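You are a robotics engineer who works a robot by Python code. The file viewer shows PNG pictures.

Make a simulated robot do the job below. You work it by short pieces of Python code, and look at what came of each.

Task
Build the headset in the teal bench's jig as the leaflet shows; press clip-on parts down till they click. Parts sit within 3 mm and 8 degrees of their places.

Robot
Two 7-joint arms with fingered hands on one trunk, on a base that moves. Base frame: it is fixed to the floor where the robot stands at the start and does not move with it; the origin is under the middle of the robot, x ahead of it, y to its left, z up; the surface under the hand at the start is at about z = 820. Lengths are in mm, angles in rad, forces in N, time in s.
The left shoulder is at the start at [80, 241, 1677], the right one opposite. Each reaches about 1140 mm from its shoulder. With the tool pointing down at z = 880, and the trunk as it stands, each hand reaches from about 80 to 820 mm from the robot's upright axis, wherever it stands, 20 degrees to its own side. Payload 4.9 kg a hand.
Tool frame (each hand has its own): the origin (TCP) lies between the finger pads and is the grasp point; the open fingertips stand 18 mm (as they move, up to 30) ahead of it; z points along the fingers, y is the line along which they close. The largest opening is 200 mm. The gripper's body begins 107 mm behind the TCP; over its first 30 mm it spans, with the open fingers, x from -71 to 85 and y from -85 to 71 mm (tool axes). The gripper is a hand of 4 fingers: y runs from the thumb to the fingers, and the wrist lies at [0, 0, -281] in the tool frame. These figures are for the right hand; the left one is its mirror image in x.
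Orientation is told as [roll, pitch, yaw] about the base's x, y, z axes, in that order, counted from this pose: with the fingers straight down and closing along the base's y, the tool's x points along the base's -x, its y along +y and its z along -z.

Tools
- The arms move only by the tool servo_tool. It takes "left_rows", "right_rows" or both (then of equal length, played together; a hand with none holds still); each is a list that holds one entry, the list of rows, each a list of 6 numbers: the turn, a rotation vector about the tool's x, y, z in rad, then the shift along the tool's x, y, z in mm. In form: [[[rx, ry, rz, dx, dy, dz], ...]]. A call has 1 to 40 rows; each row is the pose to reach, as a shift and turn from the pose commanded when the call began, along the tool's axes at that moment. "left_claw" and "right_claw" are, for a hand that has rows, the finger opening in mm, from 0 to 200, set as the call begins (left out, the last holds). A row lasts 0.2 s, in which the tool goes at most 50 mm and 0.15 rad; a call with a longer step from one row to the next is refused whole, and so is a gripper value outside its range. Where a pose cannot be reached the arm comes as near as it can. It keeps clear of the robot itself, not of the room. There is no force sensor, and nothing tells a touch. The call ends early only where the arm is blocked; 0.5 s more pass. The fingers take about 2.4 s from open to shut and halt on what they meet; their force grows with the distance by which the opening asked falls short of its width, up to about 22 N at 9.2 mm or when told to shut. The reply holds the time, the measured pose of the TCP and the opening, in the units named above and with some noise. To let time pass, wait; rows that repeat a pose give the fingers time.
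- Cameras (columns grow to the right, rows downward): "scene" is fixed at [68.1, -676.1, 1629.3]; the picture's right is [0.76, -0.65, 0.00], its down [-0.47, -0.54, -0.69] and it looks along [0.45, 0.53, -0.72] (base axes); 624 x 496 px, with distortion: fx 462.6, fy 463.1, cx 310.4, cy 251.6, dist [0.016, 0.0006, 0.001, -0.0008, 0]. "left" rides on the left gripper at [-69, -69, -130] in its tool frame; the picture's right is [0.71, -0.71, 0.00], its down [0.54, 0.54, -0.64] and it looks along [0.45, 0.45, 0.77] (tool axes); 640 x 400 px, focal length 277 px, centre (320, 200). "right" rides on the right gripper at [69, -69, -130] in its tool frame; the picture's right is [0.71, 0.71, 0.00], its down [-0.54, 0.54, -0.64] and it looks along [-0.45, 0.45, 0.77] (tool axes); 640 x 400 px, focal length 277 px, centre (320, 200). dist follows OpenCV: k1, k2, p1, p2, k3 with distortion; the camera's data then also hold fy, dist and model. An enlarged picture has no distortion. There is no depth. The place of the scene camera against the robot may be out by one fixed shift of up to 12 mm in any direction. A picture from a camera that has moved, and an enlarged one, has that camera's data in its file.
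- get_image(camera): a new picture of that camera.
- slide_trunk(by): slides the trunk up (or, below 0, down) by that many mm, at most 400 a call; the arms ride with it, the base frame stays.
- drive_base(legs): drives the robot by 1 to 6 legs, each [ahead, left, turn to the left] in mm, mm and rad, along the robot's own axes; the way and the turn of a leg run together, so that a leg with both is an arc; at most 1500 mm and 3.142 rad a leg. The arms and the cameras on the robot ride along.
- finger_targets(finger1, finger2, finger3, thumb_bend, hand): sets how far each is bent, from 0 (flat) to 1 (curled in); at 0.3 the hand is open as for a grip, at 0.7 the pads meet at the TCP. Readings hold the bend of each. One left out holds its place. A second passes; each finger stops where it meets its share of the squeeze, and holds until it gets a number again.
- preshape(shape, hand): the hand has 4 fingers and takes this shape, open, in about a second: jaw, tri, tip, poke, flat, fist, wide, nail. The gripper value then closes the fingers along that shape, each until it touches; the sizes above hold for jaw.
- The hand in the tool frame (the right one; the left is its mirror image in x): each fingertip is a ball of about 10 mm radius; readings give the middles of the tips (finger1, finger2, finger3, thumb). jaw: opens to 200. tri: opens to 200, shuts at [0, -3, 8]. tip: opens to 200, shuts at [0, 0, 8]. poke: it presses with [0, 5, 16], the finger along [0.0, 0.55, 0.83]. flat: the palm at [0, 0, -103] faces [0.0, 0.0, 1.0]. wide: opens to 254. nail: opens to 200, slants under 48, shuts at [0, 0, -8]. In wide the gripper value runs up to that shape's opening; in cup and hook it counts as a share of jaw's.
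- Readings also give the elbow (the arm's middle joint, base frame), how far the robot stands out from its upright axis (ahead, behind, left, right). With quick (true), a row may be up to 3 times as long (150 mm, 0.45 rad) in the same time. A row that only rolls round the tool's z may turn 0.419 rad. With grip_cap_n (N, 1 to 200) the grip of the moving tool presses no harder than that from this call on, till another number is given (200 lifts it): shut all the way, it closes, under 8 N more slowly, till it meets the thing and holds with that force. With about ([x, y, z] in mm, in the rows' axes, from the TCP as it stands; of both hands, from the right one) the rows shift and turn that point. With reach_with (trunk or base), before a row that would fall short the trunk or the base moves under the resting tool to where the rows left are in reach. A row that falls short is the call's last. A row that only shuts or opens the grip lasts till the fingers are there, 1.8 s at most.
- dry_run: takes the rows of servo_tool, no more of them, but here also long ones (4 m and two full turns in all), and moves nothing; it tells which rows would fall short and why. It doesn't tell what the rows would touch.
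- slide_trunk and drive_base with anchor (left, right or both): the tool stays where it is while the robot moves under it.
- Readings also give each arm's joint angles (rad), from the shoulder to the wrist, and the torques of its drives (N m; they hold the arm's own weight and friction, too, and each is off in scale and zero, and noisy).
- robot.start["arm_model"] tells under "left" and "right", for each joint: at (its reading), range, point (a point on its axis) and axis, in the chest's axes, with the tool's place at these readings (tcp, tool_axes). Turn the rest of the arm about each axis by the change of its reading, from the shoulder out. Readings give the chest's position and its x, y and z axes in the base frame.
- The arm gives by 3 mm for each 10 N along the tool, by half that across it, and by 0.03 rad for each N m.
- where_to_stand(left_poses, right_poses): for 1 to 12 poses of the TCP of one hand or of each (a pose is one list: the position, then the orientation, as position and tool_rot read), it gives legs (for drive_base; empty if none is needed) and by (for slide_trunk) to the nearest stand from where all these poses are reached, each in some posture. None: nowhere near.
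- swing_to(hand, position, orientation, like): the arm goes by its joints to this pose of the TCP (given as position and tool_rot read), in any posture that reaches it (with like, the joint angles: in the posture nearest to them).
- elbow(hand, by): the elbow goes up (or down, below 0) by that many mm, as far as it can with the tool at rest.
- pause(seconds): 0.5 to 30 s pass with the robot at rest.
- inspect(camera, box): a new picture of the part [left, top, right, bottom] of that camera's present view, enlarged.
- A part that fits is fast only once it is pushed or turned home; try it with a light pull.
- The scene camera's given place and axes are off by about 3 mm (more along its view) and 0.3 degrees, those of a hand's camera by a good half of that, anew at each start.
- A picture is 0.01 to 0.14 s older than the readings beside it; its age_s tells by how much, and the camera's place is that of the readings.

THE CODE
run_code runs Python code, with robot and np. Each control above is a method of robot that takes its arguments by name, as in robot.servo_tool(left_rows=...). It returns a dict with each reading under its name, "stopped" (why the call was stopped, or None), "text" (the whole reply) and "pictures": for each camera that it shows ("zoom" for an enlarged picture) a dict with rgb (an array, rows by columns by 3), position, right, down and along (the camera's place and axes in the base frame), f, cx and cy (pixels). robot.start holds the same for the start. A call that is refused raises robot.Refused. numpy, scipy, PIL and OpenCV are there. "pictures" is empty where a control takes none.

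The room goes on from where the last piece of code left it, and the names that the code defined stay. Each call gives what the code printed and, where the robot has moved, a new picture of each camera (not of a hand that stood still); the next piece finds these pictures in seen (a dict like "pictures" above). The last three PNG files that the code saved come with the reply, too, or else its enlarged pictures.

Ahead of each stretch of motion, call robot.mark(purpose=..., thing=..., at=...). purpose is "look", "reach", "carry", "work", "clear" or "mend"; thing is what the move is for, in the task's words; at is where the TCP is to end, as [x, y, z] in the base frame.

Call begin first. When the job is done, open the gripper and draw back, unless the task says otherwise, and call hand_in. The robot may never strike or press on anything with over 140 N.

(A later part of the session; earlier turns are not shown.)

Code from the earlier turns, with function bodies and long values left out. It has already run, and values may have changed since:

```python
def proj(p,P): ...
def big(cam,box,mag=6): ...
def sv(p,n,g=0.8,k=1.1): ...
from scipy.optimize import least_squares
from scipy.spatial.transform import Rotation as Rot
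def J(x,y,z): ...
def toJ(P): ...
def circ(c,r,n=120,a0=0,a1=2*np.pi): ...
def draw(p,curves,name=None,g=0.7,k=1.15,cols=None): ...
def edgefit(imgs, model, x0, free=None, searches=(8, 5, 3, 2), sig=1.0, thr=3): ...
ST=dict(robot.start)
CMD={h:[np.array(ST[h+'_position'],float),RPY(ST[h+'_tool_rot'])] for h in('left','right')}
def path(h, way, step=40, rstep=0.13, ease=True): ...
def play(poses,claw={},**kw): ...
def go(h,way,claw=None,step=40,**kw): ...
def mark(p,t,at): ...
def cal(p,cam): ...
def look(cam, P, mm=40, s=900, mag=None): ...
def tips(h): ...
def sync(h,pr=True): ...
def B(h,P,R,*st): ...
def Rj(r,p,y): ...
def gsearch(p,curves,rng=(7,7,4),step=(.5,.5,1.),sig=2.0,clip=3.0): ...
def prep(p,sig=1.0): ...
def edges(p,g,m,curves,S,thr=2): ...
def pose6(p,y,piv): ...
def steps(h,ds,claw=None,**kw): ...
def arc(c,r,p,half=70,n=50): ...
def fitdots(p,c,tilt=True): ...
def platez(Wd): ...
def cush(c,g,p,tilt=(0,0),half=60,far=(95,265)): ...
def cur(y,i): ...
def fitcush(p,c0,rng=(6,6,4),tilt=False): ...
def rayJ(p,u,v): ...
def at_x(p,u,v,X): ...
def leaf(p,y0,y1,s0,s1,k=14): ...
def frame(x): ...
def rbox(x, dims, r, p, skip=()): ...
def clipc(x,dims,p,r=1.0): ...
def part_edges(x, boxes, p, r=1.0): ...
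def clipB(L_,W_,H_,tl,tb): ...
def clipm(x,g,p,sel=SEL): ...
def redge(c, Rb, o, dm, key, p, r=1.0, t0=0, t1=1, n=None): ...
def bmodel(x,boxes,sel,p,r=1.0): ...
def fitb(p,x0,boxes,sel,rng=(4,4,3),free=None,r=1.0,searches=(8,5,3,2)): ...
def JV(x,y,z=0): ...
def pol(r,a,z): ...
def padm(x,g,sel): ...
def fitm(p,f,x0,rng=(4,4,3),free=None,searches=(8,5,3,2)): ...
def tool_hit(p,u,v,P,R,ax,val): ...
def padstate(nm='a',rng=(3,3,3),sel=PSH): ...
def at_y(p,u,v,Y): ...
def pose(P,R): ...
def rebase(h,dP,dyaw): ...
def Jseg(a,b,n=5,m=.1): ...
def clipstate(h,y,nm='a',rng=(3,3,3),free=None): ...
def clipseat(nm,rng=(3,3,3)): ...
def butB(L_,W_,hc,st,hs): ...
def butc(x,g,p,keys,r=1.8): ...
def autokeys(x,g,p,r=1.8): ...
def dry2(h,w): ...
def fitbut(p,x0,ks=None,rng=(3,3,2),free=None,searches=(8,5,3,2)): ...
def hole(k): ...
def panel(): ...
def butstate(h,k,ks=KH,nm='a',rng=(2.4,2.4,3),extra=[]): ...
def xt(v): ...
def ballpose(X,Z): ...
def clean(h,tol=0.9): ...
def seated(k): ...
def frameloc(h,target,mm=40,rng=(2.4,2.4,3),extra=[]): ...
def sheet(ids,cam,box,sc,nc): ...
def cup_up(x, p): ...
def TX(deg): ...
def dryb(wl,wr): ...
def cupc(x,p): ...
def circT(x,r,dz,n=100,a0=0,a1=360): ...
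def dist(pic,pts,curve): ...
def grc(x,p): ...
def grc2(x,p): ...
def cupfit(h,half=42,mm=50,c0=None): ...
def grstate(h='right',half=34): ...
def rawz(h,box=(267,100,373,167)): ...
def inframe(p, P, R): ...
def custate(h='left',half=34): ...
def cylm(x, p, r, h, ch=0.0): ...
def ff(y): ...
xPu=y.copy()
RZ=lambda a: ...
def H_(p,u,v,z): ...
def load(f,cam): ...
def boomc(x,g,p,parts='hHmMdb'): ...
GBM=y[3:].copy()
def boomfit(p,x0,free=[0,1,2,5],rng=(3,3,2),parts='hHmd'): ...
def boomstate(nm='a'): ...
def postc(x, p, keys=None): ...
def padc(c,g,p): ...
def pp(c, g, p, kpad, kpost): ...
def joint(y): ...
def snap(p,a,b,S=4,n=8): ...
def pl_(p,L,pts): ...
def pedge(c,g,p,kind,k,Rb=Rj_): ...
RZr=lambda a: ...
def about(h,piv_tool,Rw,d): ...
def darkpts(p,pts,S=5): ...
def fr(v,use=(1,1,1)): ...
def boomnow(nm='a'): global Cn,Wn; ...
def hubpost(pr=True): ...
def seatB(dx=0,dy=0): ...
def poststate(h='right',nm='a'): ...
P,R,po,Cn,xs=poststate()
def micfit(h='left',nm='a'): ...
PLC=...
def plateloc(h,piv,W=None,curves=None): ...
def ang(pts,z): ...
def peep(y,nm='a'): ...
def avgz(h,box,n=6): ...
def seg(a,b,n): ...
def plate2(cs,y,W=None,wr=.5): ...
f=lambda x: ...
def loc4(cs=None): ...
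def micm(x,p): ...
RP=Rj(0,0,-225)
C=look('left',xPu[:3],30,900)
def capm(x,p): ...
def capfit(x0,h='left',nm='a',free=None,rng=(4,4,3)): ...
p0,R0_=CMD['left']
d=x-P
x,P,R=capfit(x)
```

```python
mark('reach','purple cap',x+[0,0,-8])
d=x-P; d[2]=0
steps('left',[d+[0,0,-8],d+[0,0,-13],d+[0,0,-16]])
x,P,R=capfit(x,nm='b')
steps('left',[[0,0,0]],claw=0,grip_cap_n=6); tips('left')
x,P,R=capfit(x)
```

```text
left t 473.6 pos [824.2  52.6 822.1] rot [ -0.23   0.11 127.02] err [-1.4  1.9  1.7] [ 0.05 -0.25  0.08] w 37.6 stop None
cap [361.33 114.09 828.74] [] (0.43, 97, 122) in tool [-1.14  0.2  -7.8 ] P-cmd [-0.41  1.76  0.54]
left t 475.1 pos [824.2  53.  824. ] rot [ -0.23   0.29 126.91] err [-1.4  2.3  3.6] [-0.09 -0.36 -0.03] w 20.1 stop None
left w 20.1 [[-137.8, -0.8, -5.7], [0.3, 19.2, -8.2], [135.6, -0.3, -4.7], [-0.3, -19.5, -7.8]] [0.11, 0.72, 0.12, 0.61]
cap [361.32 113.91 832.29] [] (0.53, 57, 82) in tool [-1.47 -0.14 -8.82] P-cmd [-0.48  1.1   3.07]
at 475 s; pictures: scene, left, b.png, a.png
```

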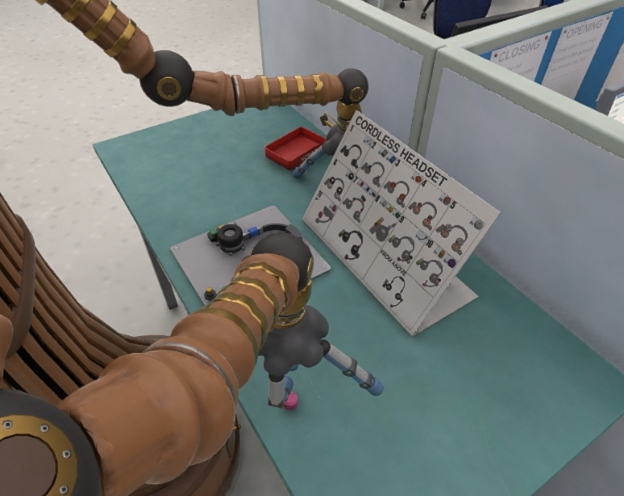

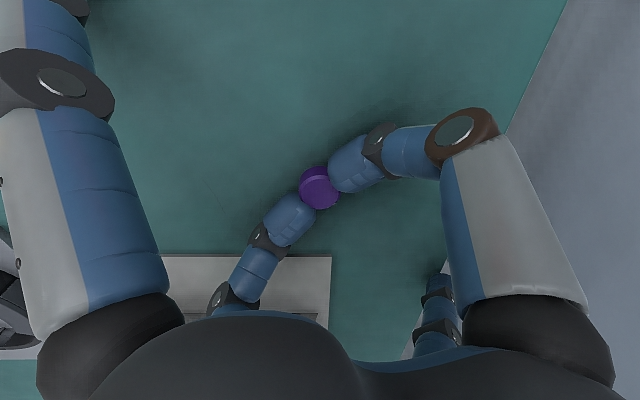

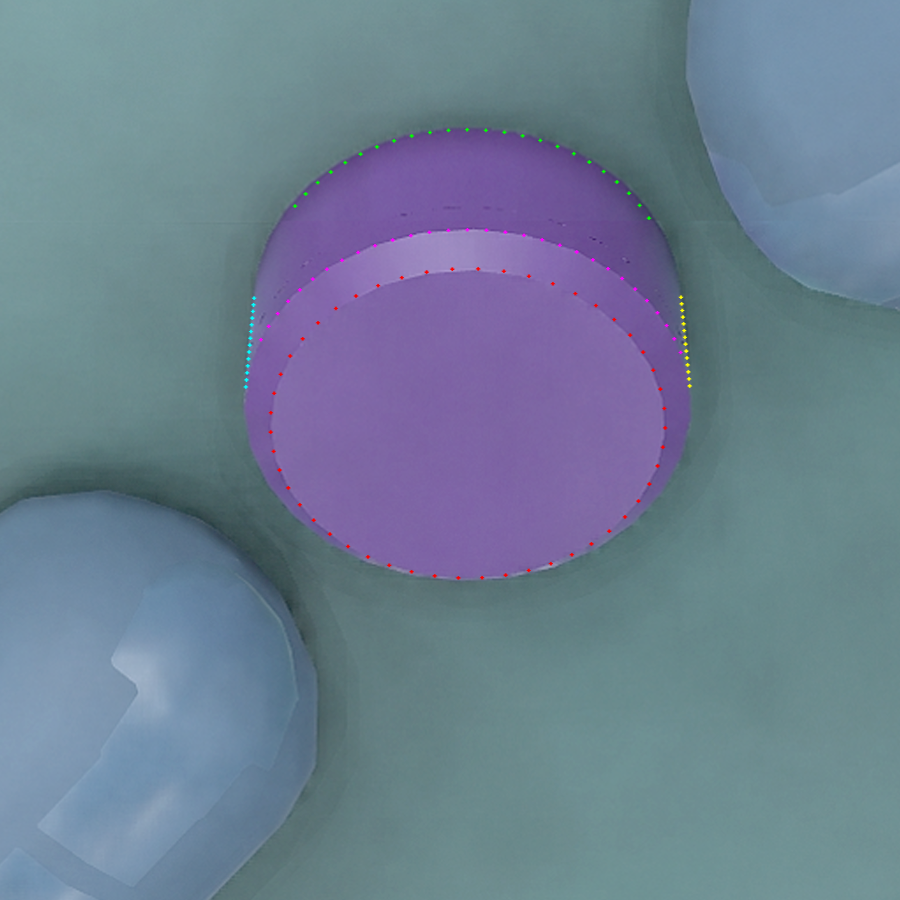

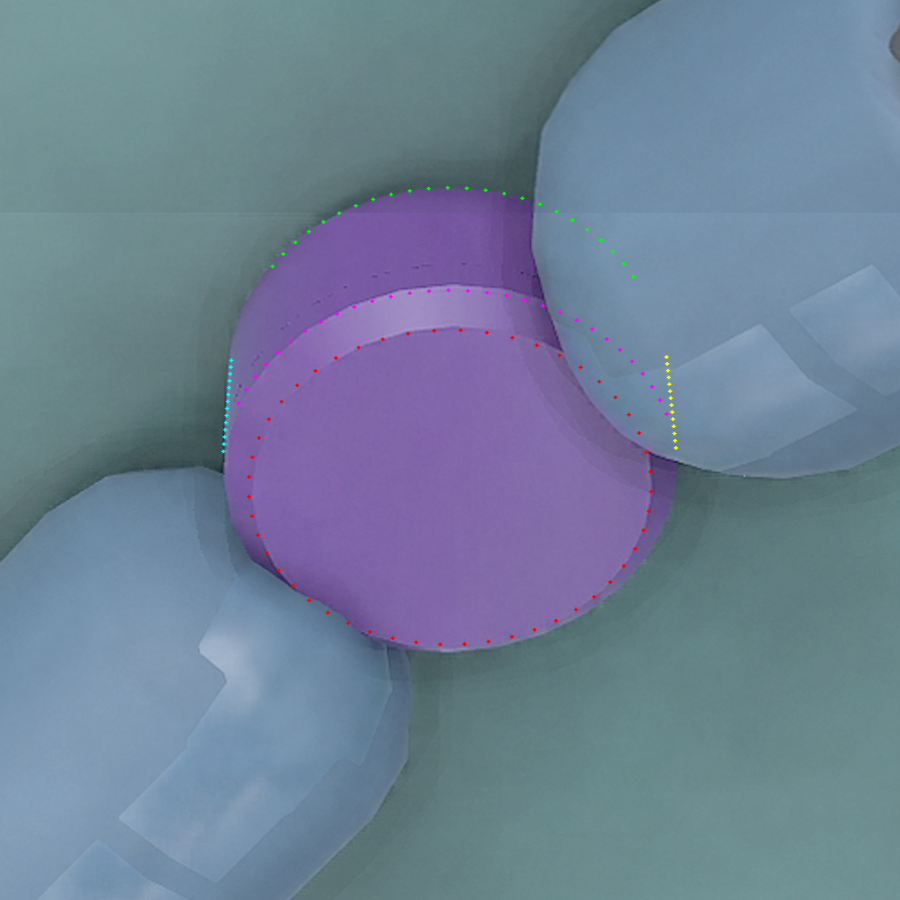

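```python
mark('carry','purple cap',x+[0,0,25])
steps('left',[[0,0,8],[0,0,16],[0,0,24]]); tips('left')
P,R=sync('left',False)
x0=np.r_[P+R@np.array([-1.47,-.14,-8.8]),0,0]
x,P,R=capfit(x0,rng=(2,2,2))
```

```text
left t 476.3 pos [822.1  53.  845.5] rot [ -0.23   0.17 126.91] err [-3.5  2.3  1.1] [ 0.   -0.29 -0.03] w 20.3 stop None
left w 20.3 [[-117.0, 0.1, 6.0], [0.0, 20.3, -8.0], [124.1, -0.2, 4.0], [-0.3, -19.5, -7.8]] [0.25, 0.72, 0.19, 0.61]
cap [359.65 114.18 853.62] [-0.2  1.7] (0.46, 77, 99) in tool [-1.4  -0.13 -8.97] P-cmd [-2.14  1.67  0.25]
at 476 s; pictures: scene, left, a.png
```

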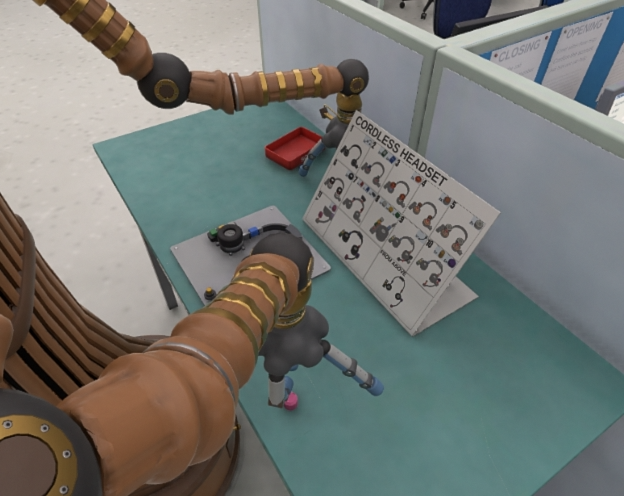

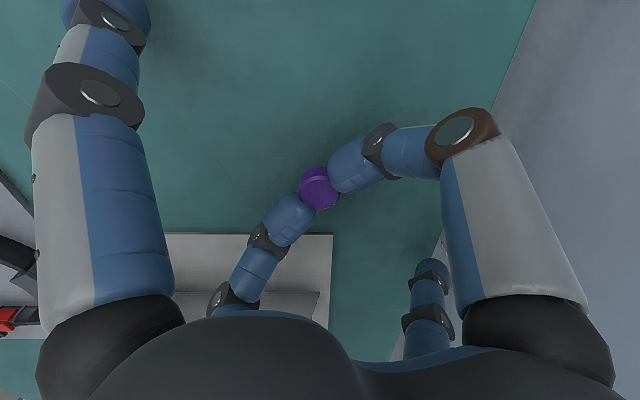

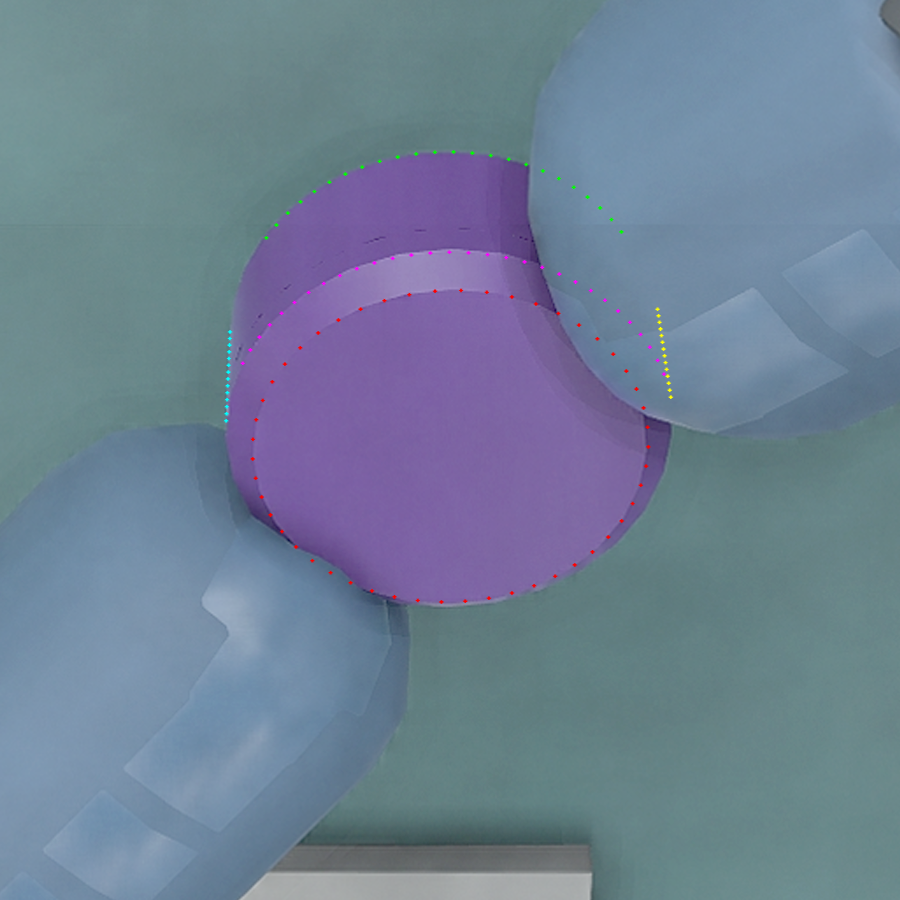

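```python
offP=np.array([-1.4,-.13,-8.97]); tiltP=R.T@np.r_[x[3:5],0]
RQ=Rj(0,0,-75)
PO=J(-15.2,-104.7,848.06)
mark('carry','purple cap',PO+[0,0,30])
wl=[B('left',J(358,130,878),RP,25),B('left',J(342,182,910),RP),B('left',J(200,197,928),RP),B('left',J(70,150,932),Rj(0,0,-190)),B('left',J(-5,-40,925),Rj(0,0,-100)),B('left',J(-15,-108,905),RQ),B('left',J(-15.2,-108,880),RQ,25)]
pp=path('left',wl); print(len(pp))
dry2('left',wl)
```

```text
32
every row is in reach
left fingertips at the last pose, as now bent (base frame): [[434.0, -228.0, 877.0], [440.0, -110.0, 891.0], [406.0, 11.0, 878.0], [402.0, -114.0, 891.0]]
at 476 s; pictures: scene
```

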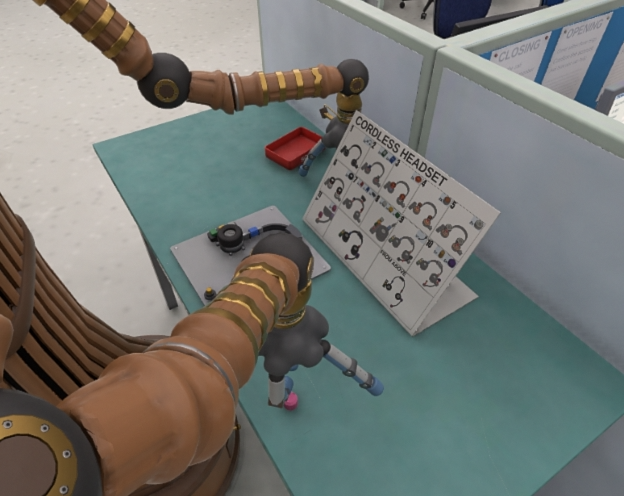

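```python
play({'left':pp}); tips('left')
def capnow(nm='b'):
    global offP,tiltP
    P,R=sync('left',False); x0=np.r_[P+R@offP,(R@tiltP)[:2]]
    x,P,R=capfit(x0,nm=nm,rng=(1.5,1.5,1.5)); offP=R.T@(x[:3]-P); tiltP=R.T@np.r_[x[3:5],0]; return x,P,R
x,P,R=capnow()
P,R,po,Cn,xs=poststate('left')
print('cap top - post top',(toJ(x[:3])-toJ(po)).round(2))
```

```text
left t 483.1 pos [ 420.  -112.   882.9] rot [  0.    -0.29 -83.37] err [-3.   2.9  1.5] [-0.28 -0.03 -0.31] w 20.0 stop None
left w 20.0 [[-114.5, 0.6, 7.4], [0.0, 20.3, -8.0], [124.1, -0.2, 4.0], [-0.3, -19.5, -7.8]] [0.26, 0.72, 0.19, 0.61]
cap [ -15.11 -108.1   890.06] [-1.4 -1.1] (0.46, 75, 91) in tool [-1.2   0.25 -8.43] P-cmd [-2.91  1.99  0.23]
TCP-post(top) [-0.32 -4.1  33.66] (20, 0.019)
Traceback (most recent call last):
  File "code300", line 7, in <module>
    P,R,po,Cn,xs=poststate('left')
                 ~~~~~~~~~^^^^^^^^
  File "code270", line 8, in poststate
    draw(Cn,boomc(xs,GBM,Cn,'H')+[c+po-J(-15,-104.3,848.06) for c in allc(G,['post'])],nm,.55); return P,R,po,Cn,xs
            ~~~~~^^^^^^^^^^^^^^^
  File "code252", line 6, in boomc
    if 'H' in parts: out+=[T_(seg((s*hw,-7,hh),(s*hw,7,hh),10,0)),T_(seg((-7,s*hw,hh),(7,s*hw,hh),10,0))]
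                              ~~~^^^^^^^^^^^^^^^^^^^^^^^^^^^^^^^
TypeError: seg() takes 3 positional arguments but 4 were given
at 483 s; pictures: scene, left, b.png
```

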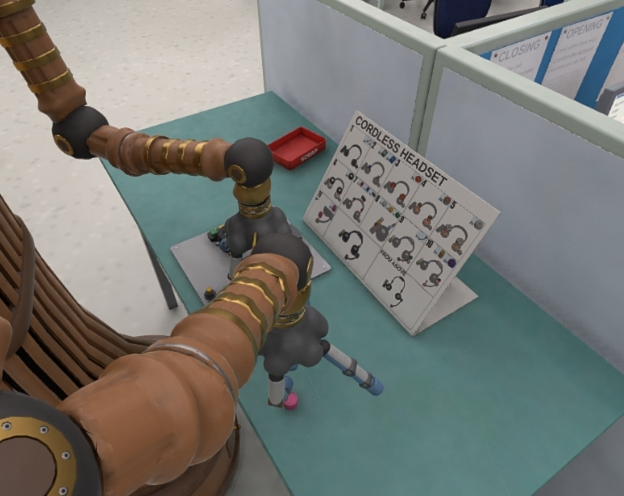

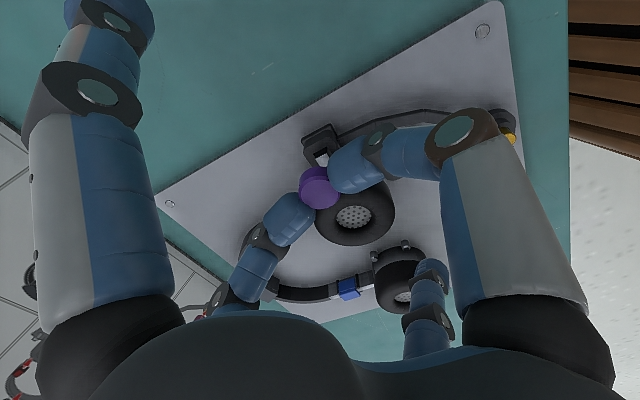

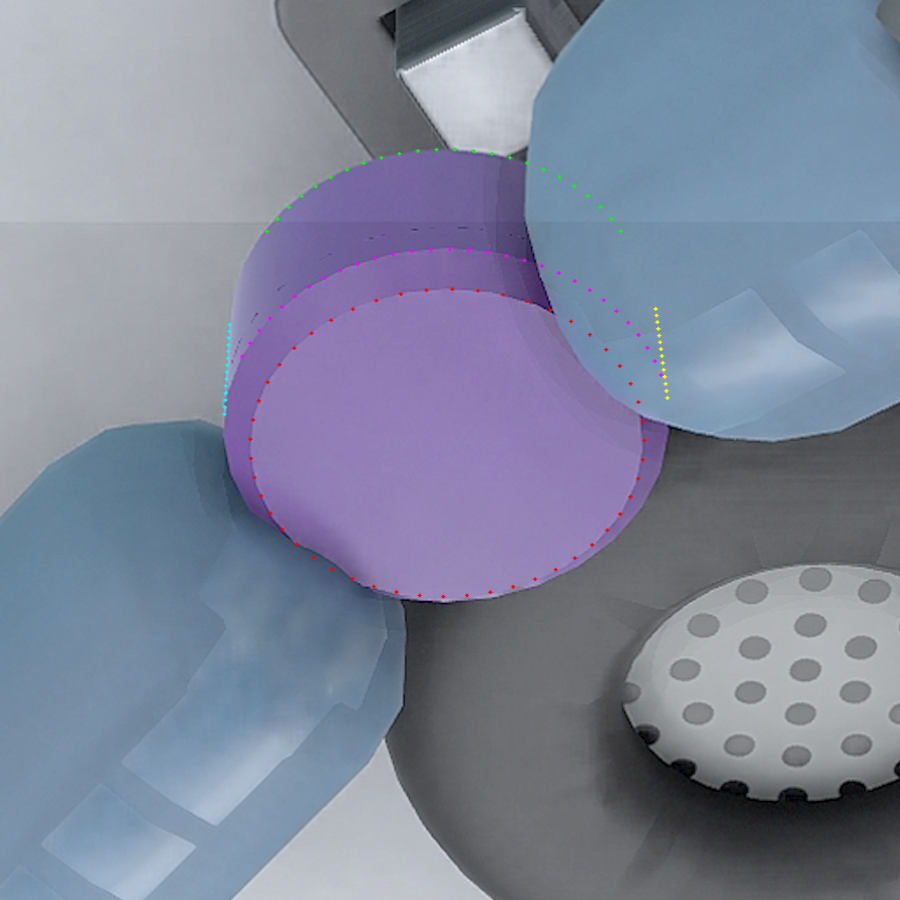

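```python
def seg(a,b,n=20,m=0.):
    a=np.array(a,float); b=np.array(b,float); return a+(b-a)*np.linspace(m,1-m,n)[:,None]
P,R,po,Cn,xs=poststate('left')
print('cap top - post top',(toJ(x[:3])-toJ(po)).round(2), toJ(po))
Cq=look('left',po+[0,0,-4],20,900)
def postm(p): return [seg(p+JV(-4,-5,0),p+JV(4,-5,0),14),seg(p+JV(5,-4,0),p+JV(5,3,0),14),seg(p+JV(-5,-4.5,0),p+JV(-5,-1,0),8)]
draw(Cq,postm(po),'b',.6)
pq,e=edgefit([Cq],lambda v:postm(np.r_[v,po[2]]),po[:2],thr=2); pq=np.r_[pq,po[2]]; print((toJ(pq)-toJ(po)).round(2),e); draw(Cq,postm(pq),'c',.6)
```

```text
TCP-post(top) [-0.39 -4.25 33.83] (21, 0.03)
cap top - post top [ 0.14 -5.28 42.27] [ -15.258 -102.812  847.799]
[ 0.14 -0.12  0.  ] (0.22, 23, 24)
at 483 s; pictures: a.png, b.png, c.png
```

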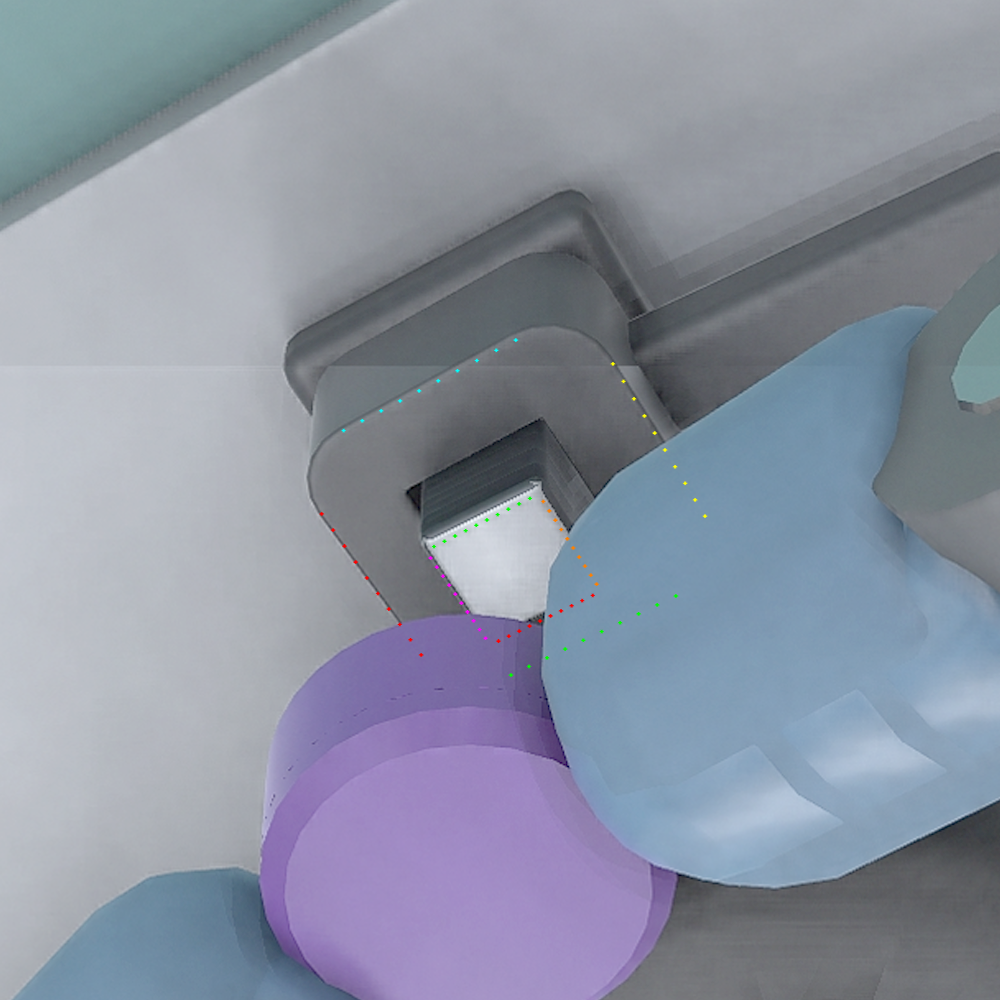

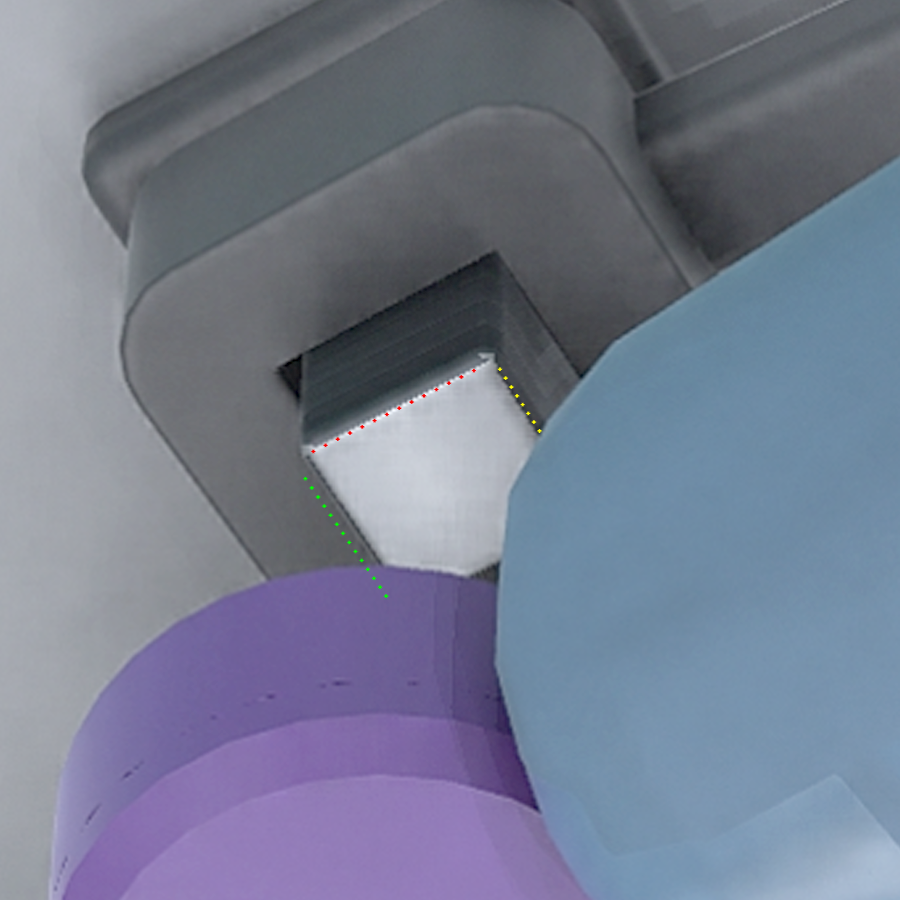

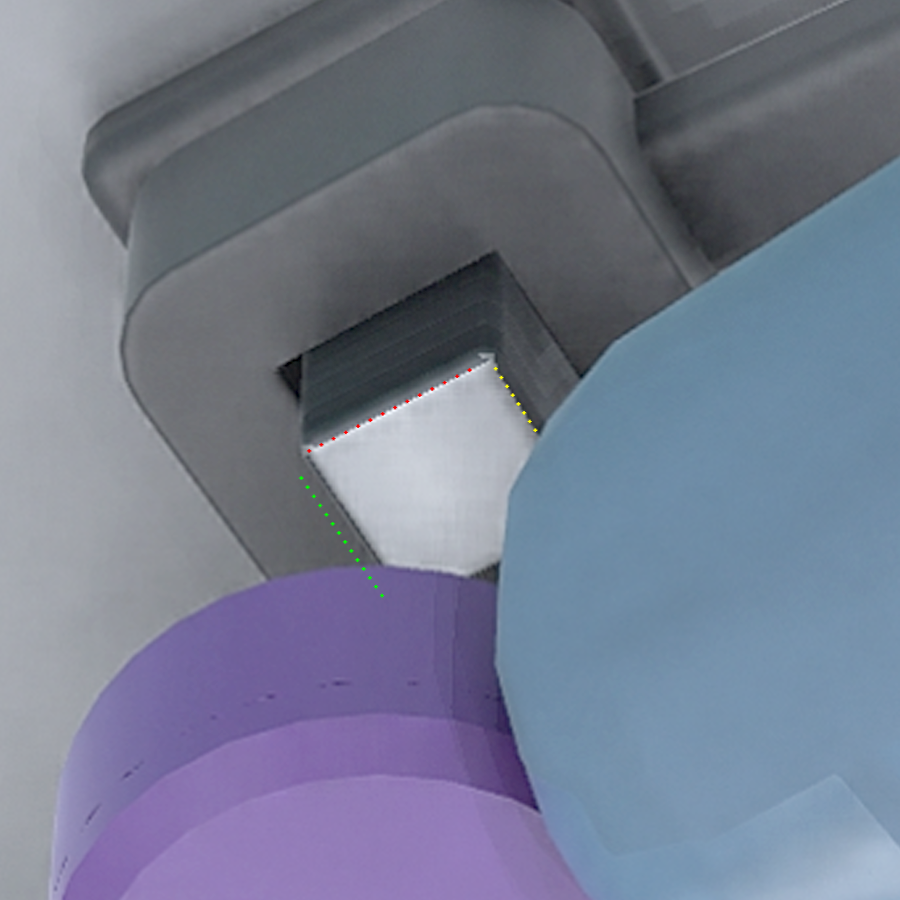

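```python
mark('carry','purple cap',PO+[0,0,6])
steps('left',[JV(-.6,2.5,-10),JV(-.6,4,-20),JV(-.6,4.3,-27)])
def capstate():
    x,P,R=capnow('b'); P,R,po,Cn,xs=poststate('left'); pc=po+JV(-.3,-.4,0)
    bot=x[:3]+Rot.from_rotvec([x[3],x[4],0]).apply([0,0,-11.9])
    print('cap bottom - post top',(toJ(bot)-toJ(pc)).round(2)); return x,P,R,pc,bot
x,P,R,pc,bot=capstate(); tips('left')
```

```text
left t 484.1 pos [ 418.9 -108.   855.3] rot [  0.    -0.29 -83.37] err [-4.1  2.5  0.9] [-0.28 -0.03 -0.31] w 20.0 stop None
cap [ -15.58 -104.01  862.93] [-1.4 -0.9] (0.39, 74, 93) in tool [-1.25  0.2  -8.53] P-cmd [-2.77  1.82 -0.01]
TCP-post(top) [-0.91  2.1   3.54] (9, 0.077)
cap bottom - post top [0.1  1.13 0.19]
left w 20.0 [[-114.5, 0.6, 7.4], [0.0, 20.3, -8.0], [124.1, -0.2, 4.0], [-0.3, -19.5, -7.8]] [0.26, 0.72, 0.19, 0.61]
at 484 s; pictures: scene, left, b.png, a.png
```

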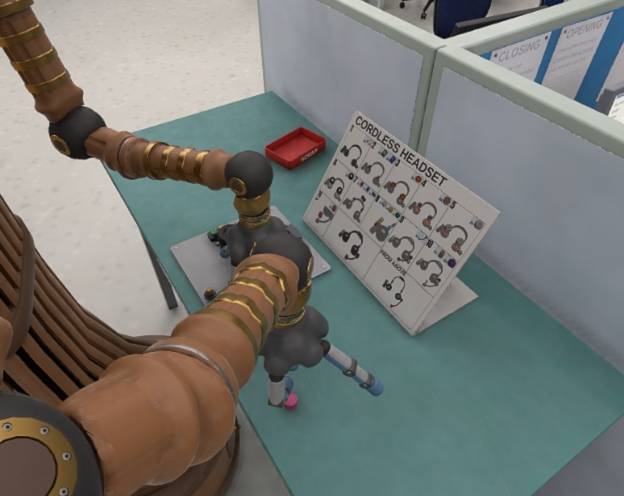

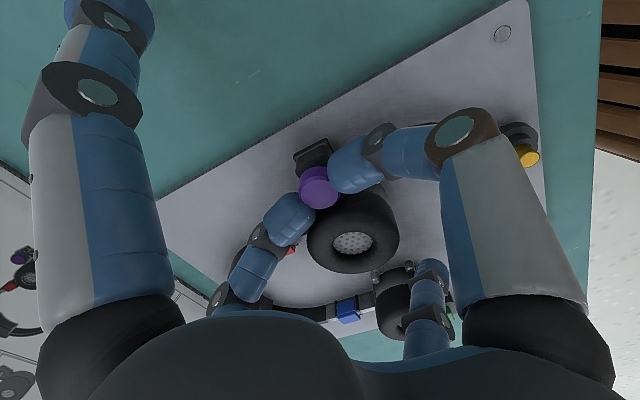

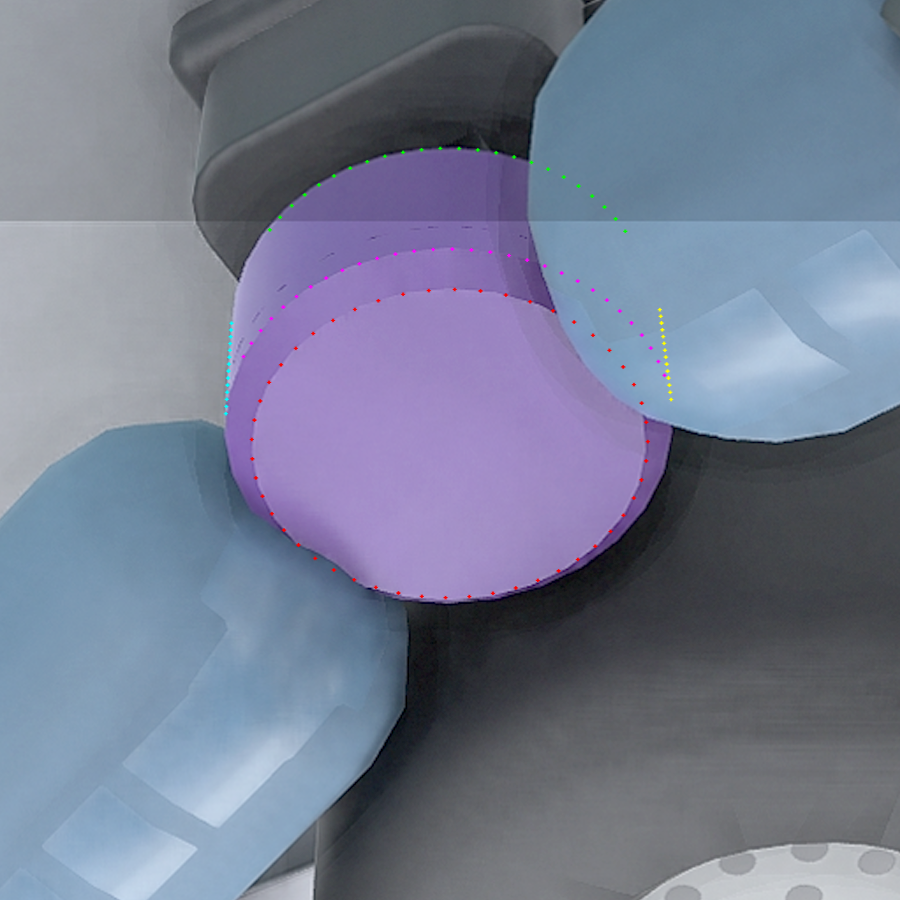

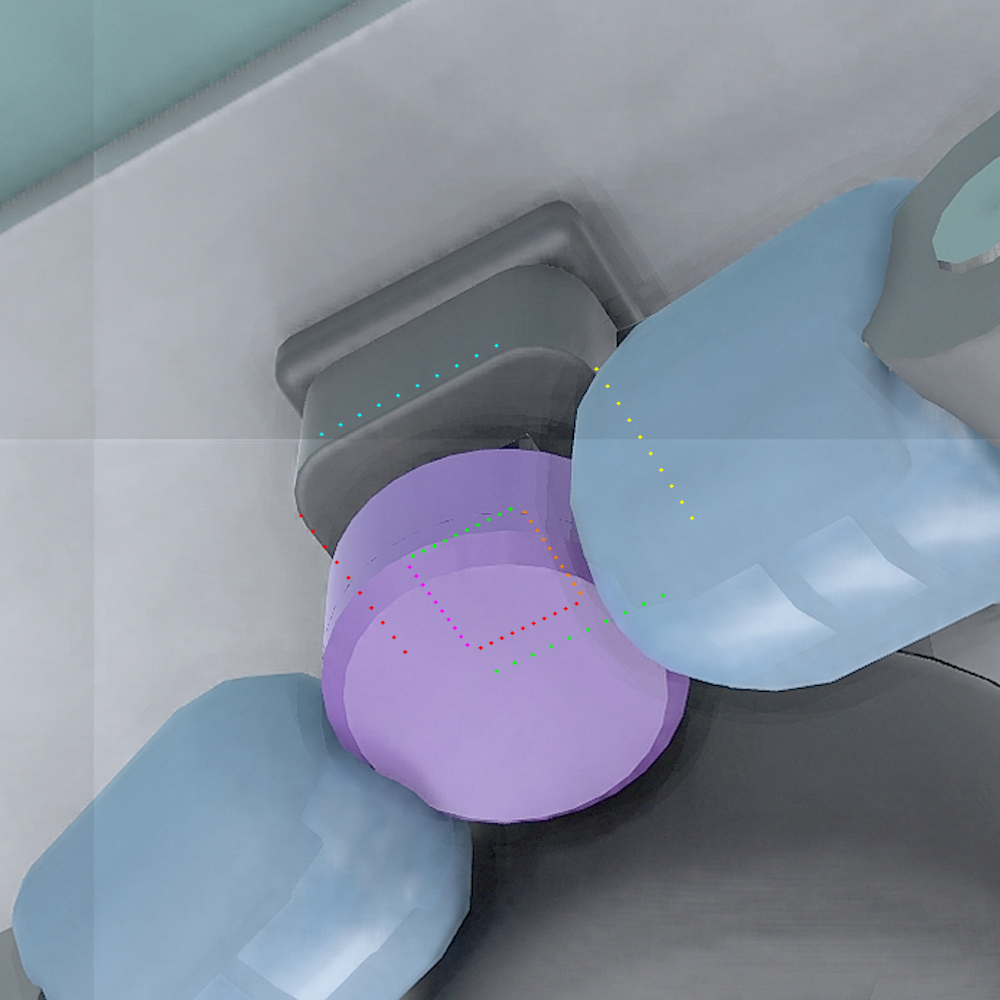

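```python
po1=J(-15.258,-102.812,847.8)
def pst(po0,nm='a'):
    P,R=sync('left',False); g0=po0-JV(0,-44.1,848.06-861.4)
    Cg=look('left',g0,22,800); xg_,n_=fitdots(Cg,g0,tilt=False); po=xg_[:3]+JV(0,-44.1,848.06-861.4)
    print('post',toJ(po).round(2),n_)
    Cn=look('left',po+[0,0,-4],26,1000); xs=seatB(); xs[:3]+=po-J(-15.3,-104,848.06); x0=seatB(); x0[:3]+=po0-J(-15.3,-104,848.06)
    draw(Cn,[np.concatenate(boomc(xs,GBM,Cn,'H')),np.concatenate(boomc(x0,GBM,Cn,'H'))],nm,.5); sv(Cg,'c',.7); return po
po2=pst(po1)
```

```text
post [ -14.91 -104.42  850.26] (9, 0.068)
at 484 s; pictures: a.png, c.png
```

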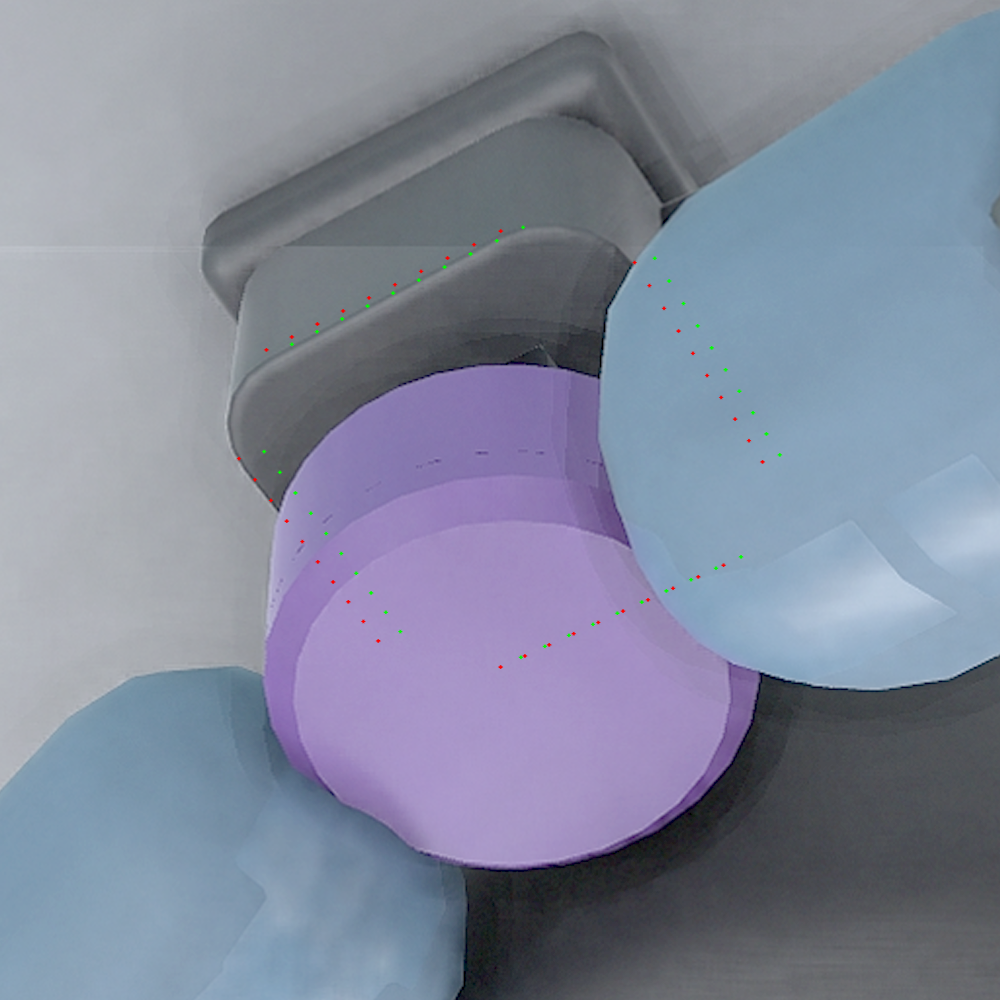

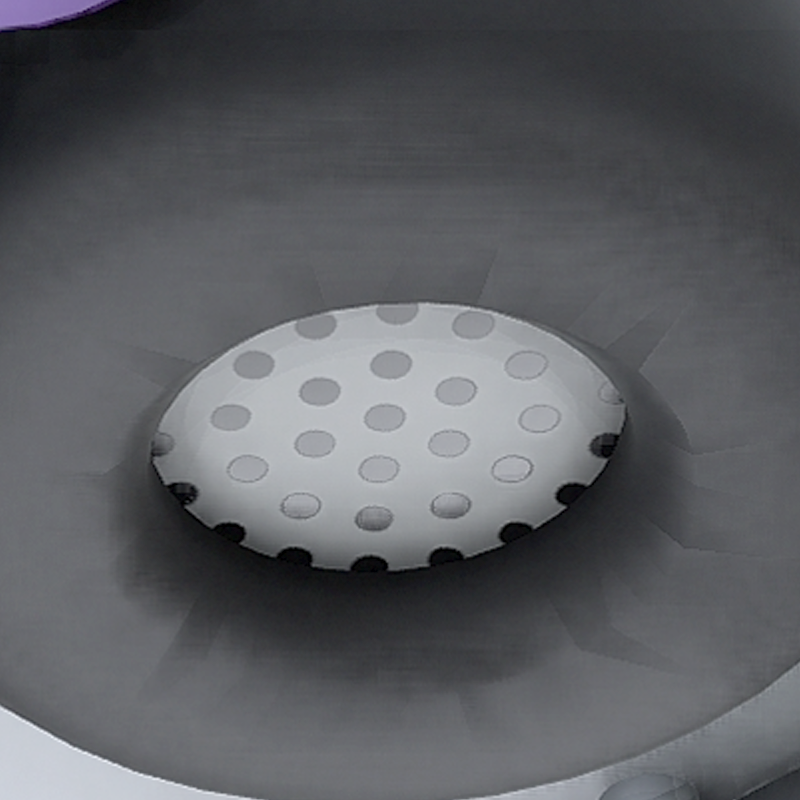

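```python
def hubm(p):
    t=np.r_[p[:2],po1[2]-848.06+840.5]; Rh=RZ(1.3)
    T=lambda a: t+Rh@JV(*a)
    return [seg(T((-7,-12,0)),T((7,-12,0)),20),seg(T((12,-7,0)),T((12,-4,0)),10)]
print(toJ(seatB()[:3]),GBM)
Cn=look('left',po1+[0,0,-8],22,1000)
ph,e=edgefit([Cn],hubm,(po1+JV(1,0,0))[:2],thr=1); print(toJ(np.r_[ph,0]),e); draw(Cn,hubm(ph),'a',.5)
ph0,e=edgefit([Cq],lambda p:hubm(p),(po1)[:2],thr=1); print(toJ(np.r_[ph0,0]),e); draw(Cq,hubm(ph0),'b',.5)
pc=J(-15.56,-103.2,847.8)+np.r_[ph-ph0,0]; print('bottom - post',(toJ(bot)-toJ(pc)).round(2))
```

```text
[ -15.3 -104.   829.4] [  11.       5.614   11.942 -109.336   45.656   12.959    6.003    9.04    13.092    6.03 ]
[ -13.922 -102.629    0.   ] (0.02, 30, 30)
[ -15.344 -103.097    0.   ] (0.0, 30, 30)
bottom - post [-1.23 -1.55  3.23]
at 484 s; pictures: a.png, b.png
```

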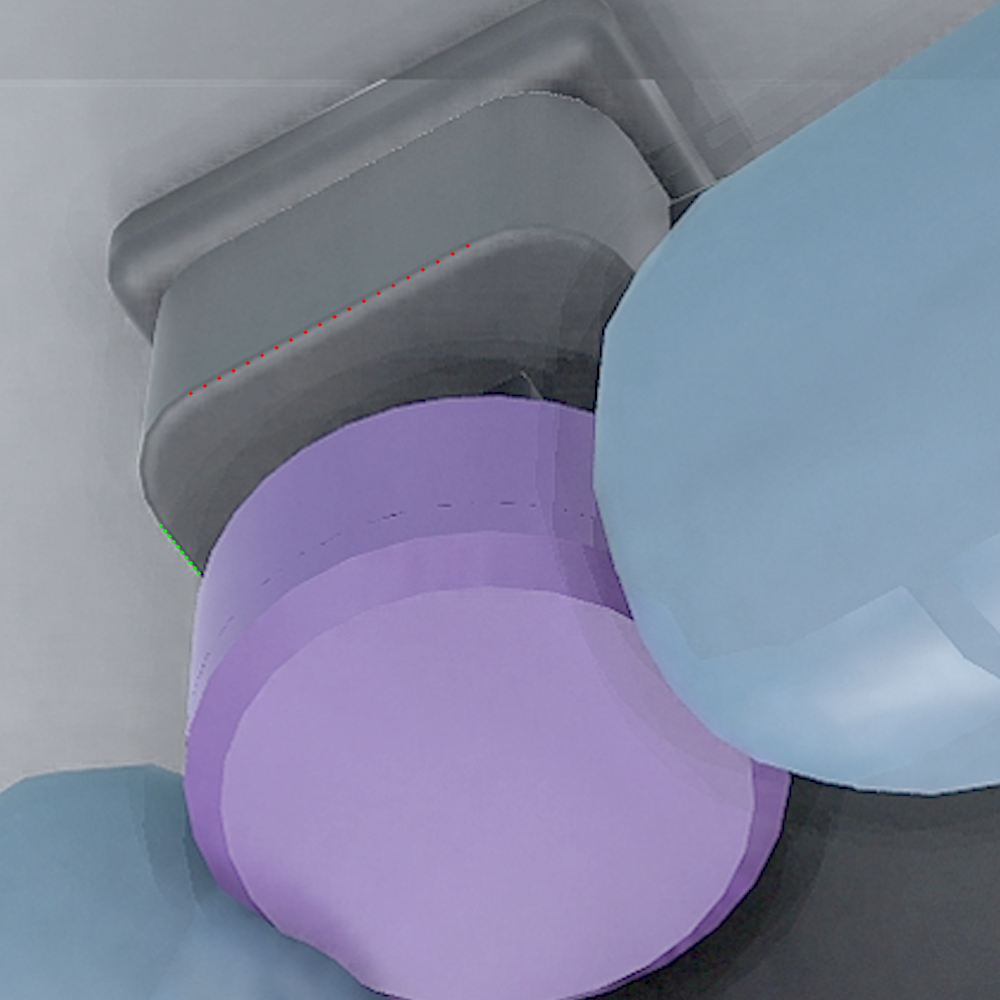

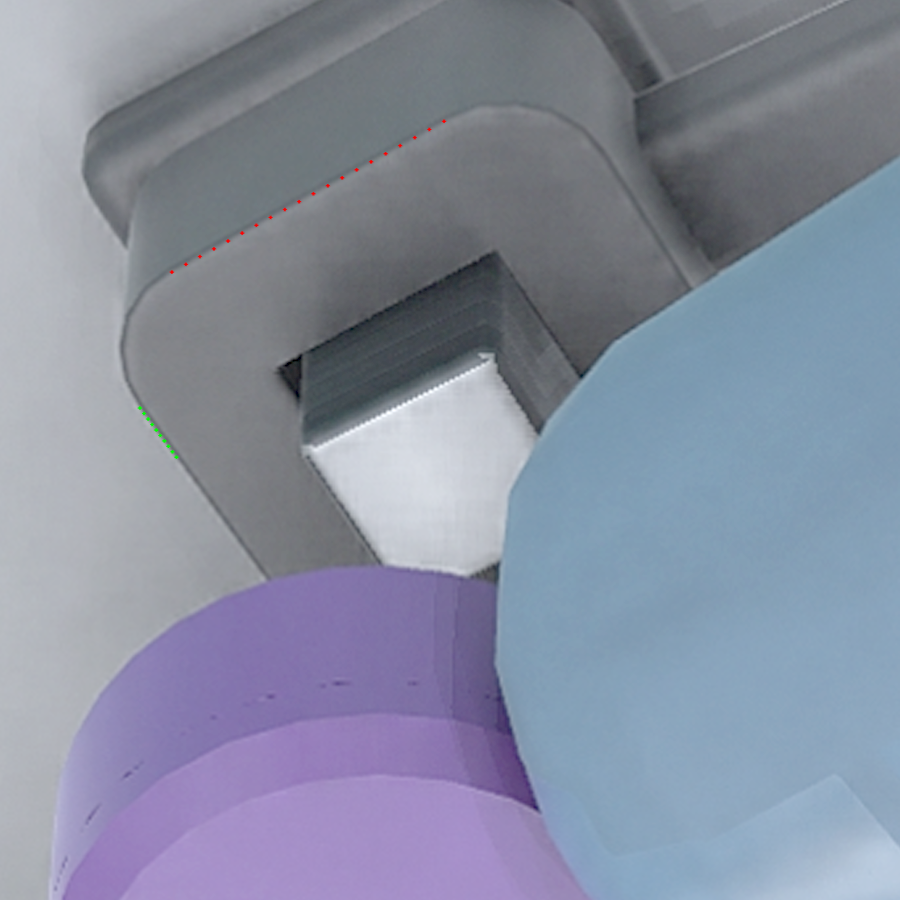

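```python
PL5=[seg(J(-128,-135,824.3),J(-45,-135,824.3),30),seg(J(-45,-135,824.3),J(95,-135,824.3),40),seg(J(-145,-122,824.3),J(-145,-75,824.3),24),seg(J(-145,-40,824.3),J(-145,0,824.3),14),seg(J(145,-112,824.3),J(145,-70,824.3),12),circ(J(-132.4,-122.4,824.8),3.2,24)]
PL5[-1]=PLC[3]
def loc5(cs=PL5,h='left',box=[140,0,580,280],piv=PO,nm='b'):
    P,R=sync(h,False); W=cal(big(h,box,4),h); pts=np.concatenate(cs); pre=prep(W,1.0)
    d,s=gsearch(W,cs,(3,3,3),sig=1.5); y=np.r_[-d,0,0,0]
    for S in(6,4,3,2):
        ok,e,n=edges(pose6(W,y,piv),*pre,cs,S)
        r=least_squares(lambda y:np.r_[((proj(pose6(W,y,piv),pts[ok])-e[ok])*n[ok]).sum(1),y[3:]/np.array([.003,.003,.01])*.5],y,loss='cauchy',f_scale=S/3,x_scale=[1,1,1,.005,.005,.005]); y=r.x
    print('loc',y[:3].round(2),np.degrees(y[3:]).round(2),ok.sum(),len(ok),np.median(abs(r.fun)).round(2)); draw(pose6(W,y,piv),cs,nm,.7); return y
y5=loc5()
def hubm(p):
    t=np.r_[p[:2],840.45]; Rh=RZ(1.3)
    T=lambda a: t+Rh@JV(*a)
    return [seg(T((-7,-12,0)),T((7,-12,0)),20),seg(T((12,-7,0)),T((12,-4,0)),10)]
Cn5=pose6(Cn,y5,PO); ph5,e=edgefit([Cn5],hubm,ph+y5[:2],thr=1); print(toJ(np.r_[ph5,0]),e)
b5=PO+Rot.from_rotvec(y5[3:]).apply(bot-PO)+y5[:3]; print('bottom',toJ(b5),'- post',(toJ(b5)-toJ(np.r_[ph5,848.06]+JV(-.2,-.1,0))).round(2))
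```

```text
loc [-0.88 -0.88 -0.12] [-0.01  0.21  0.03] 111 140 0.02
[ -14.861 -103.792    0.   ] (0.01, 30, 30)
bottom [ -16.105 -105.269  850.91 ] - post [-1.04 -1.38  2.85]
at 484 s; pictures: b.png
```

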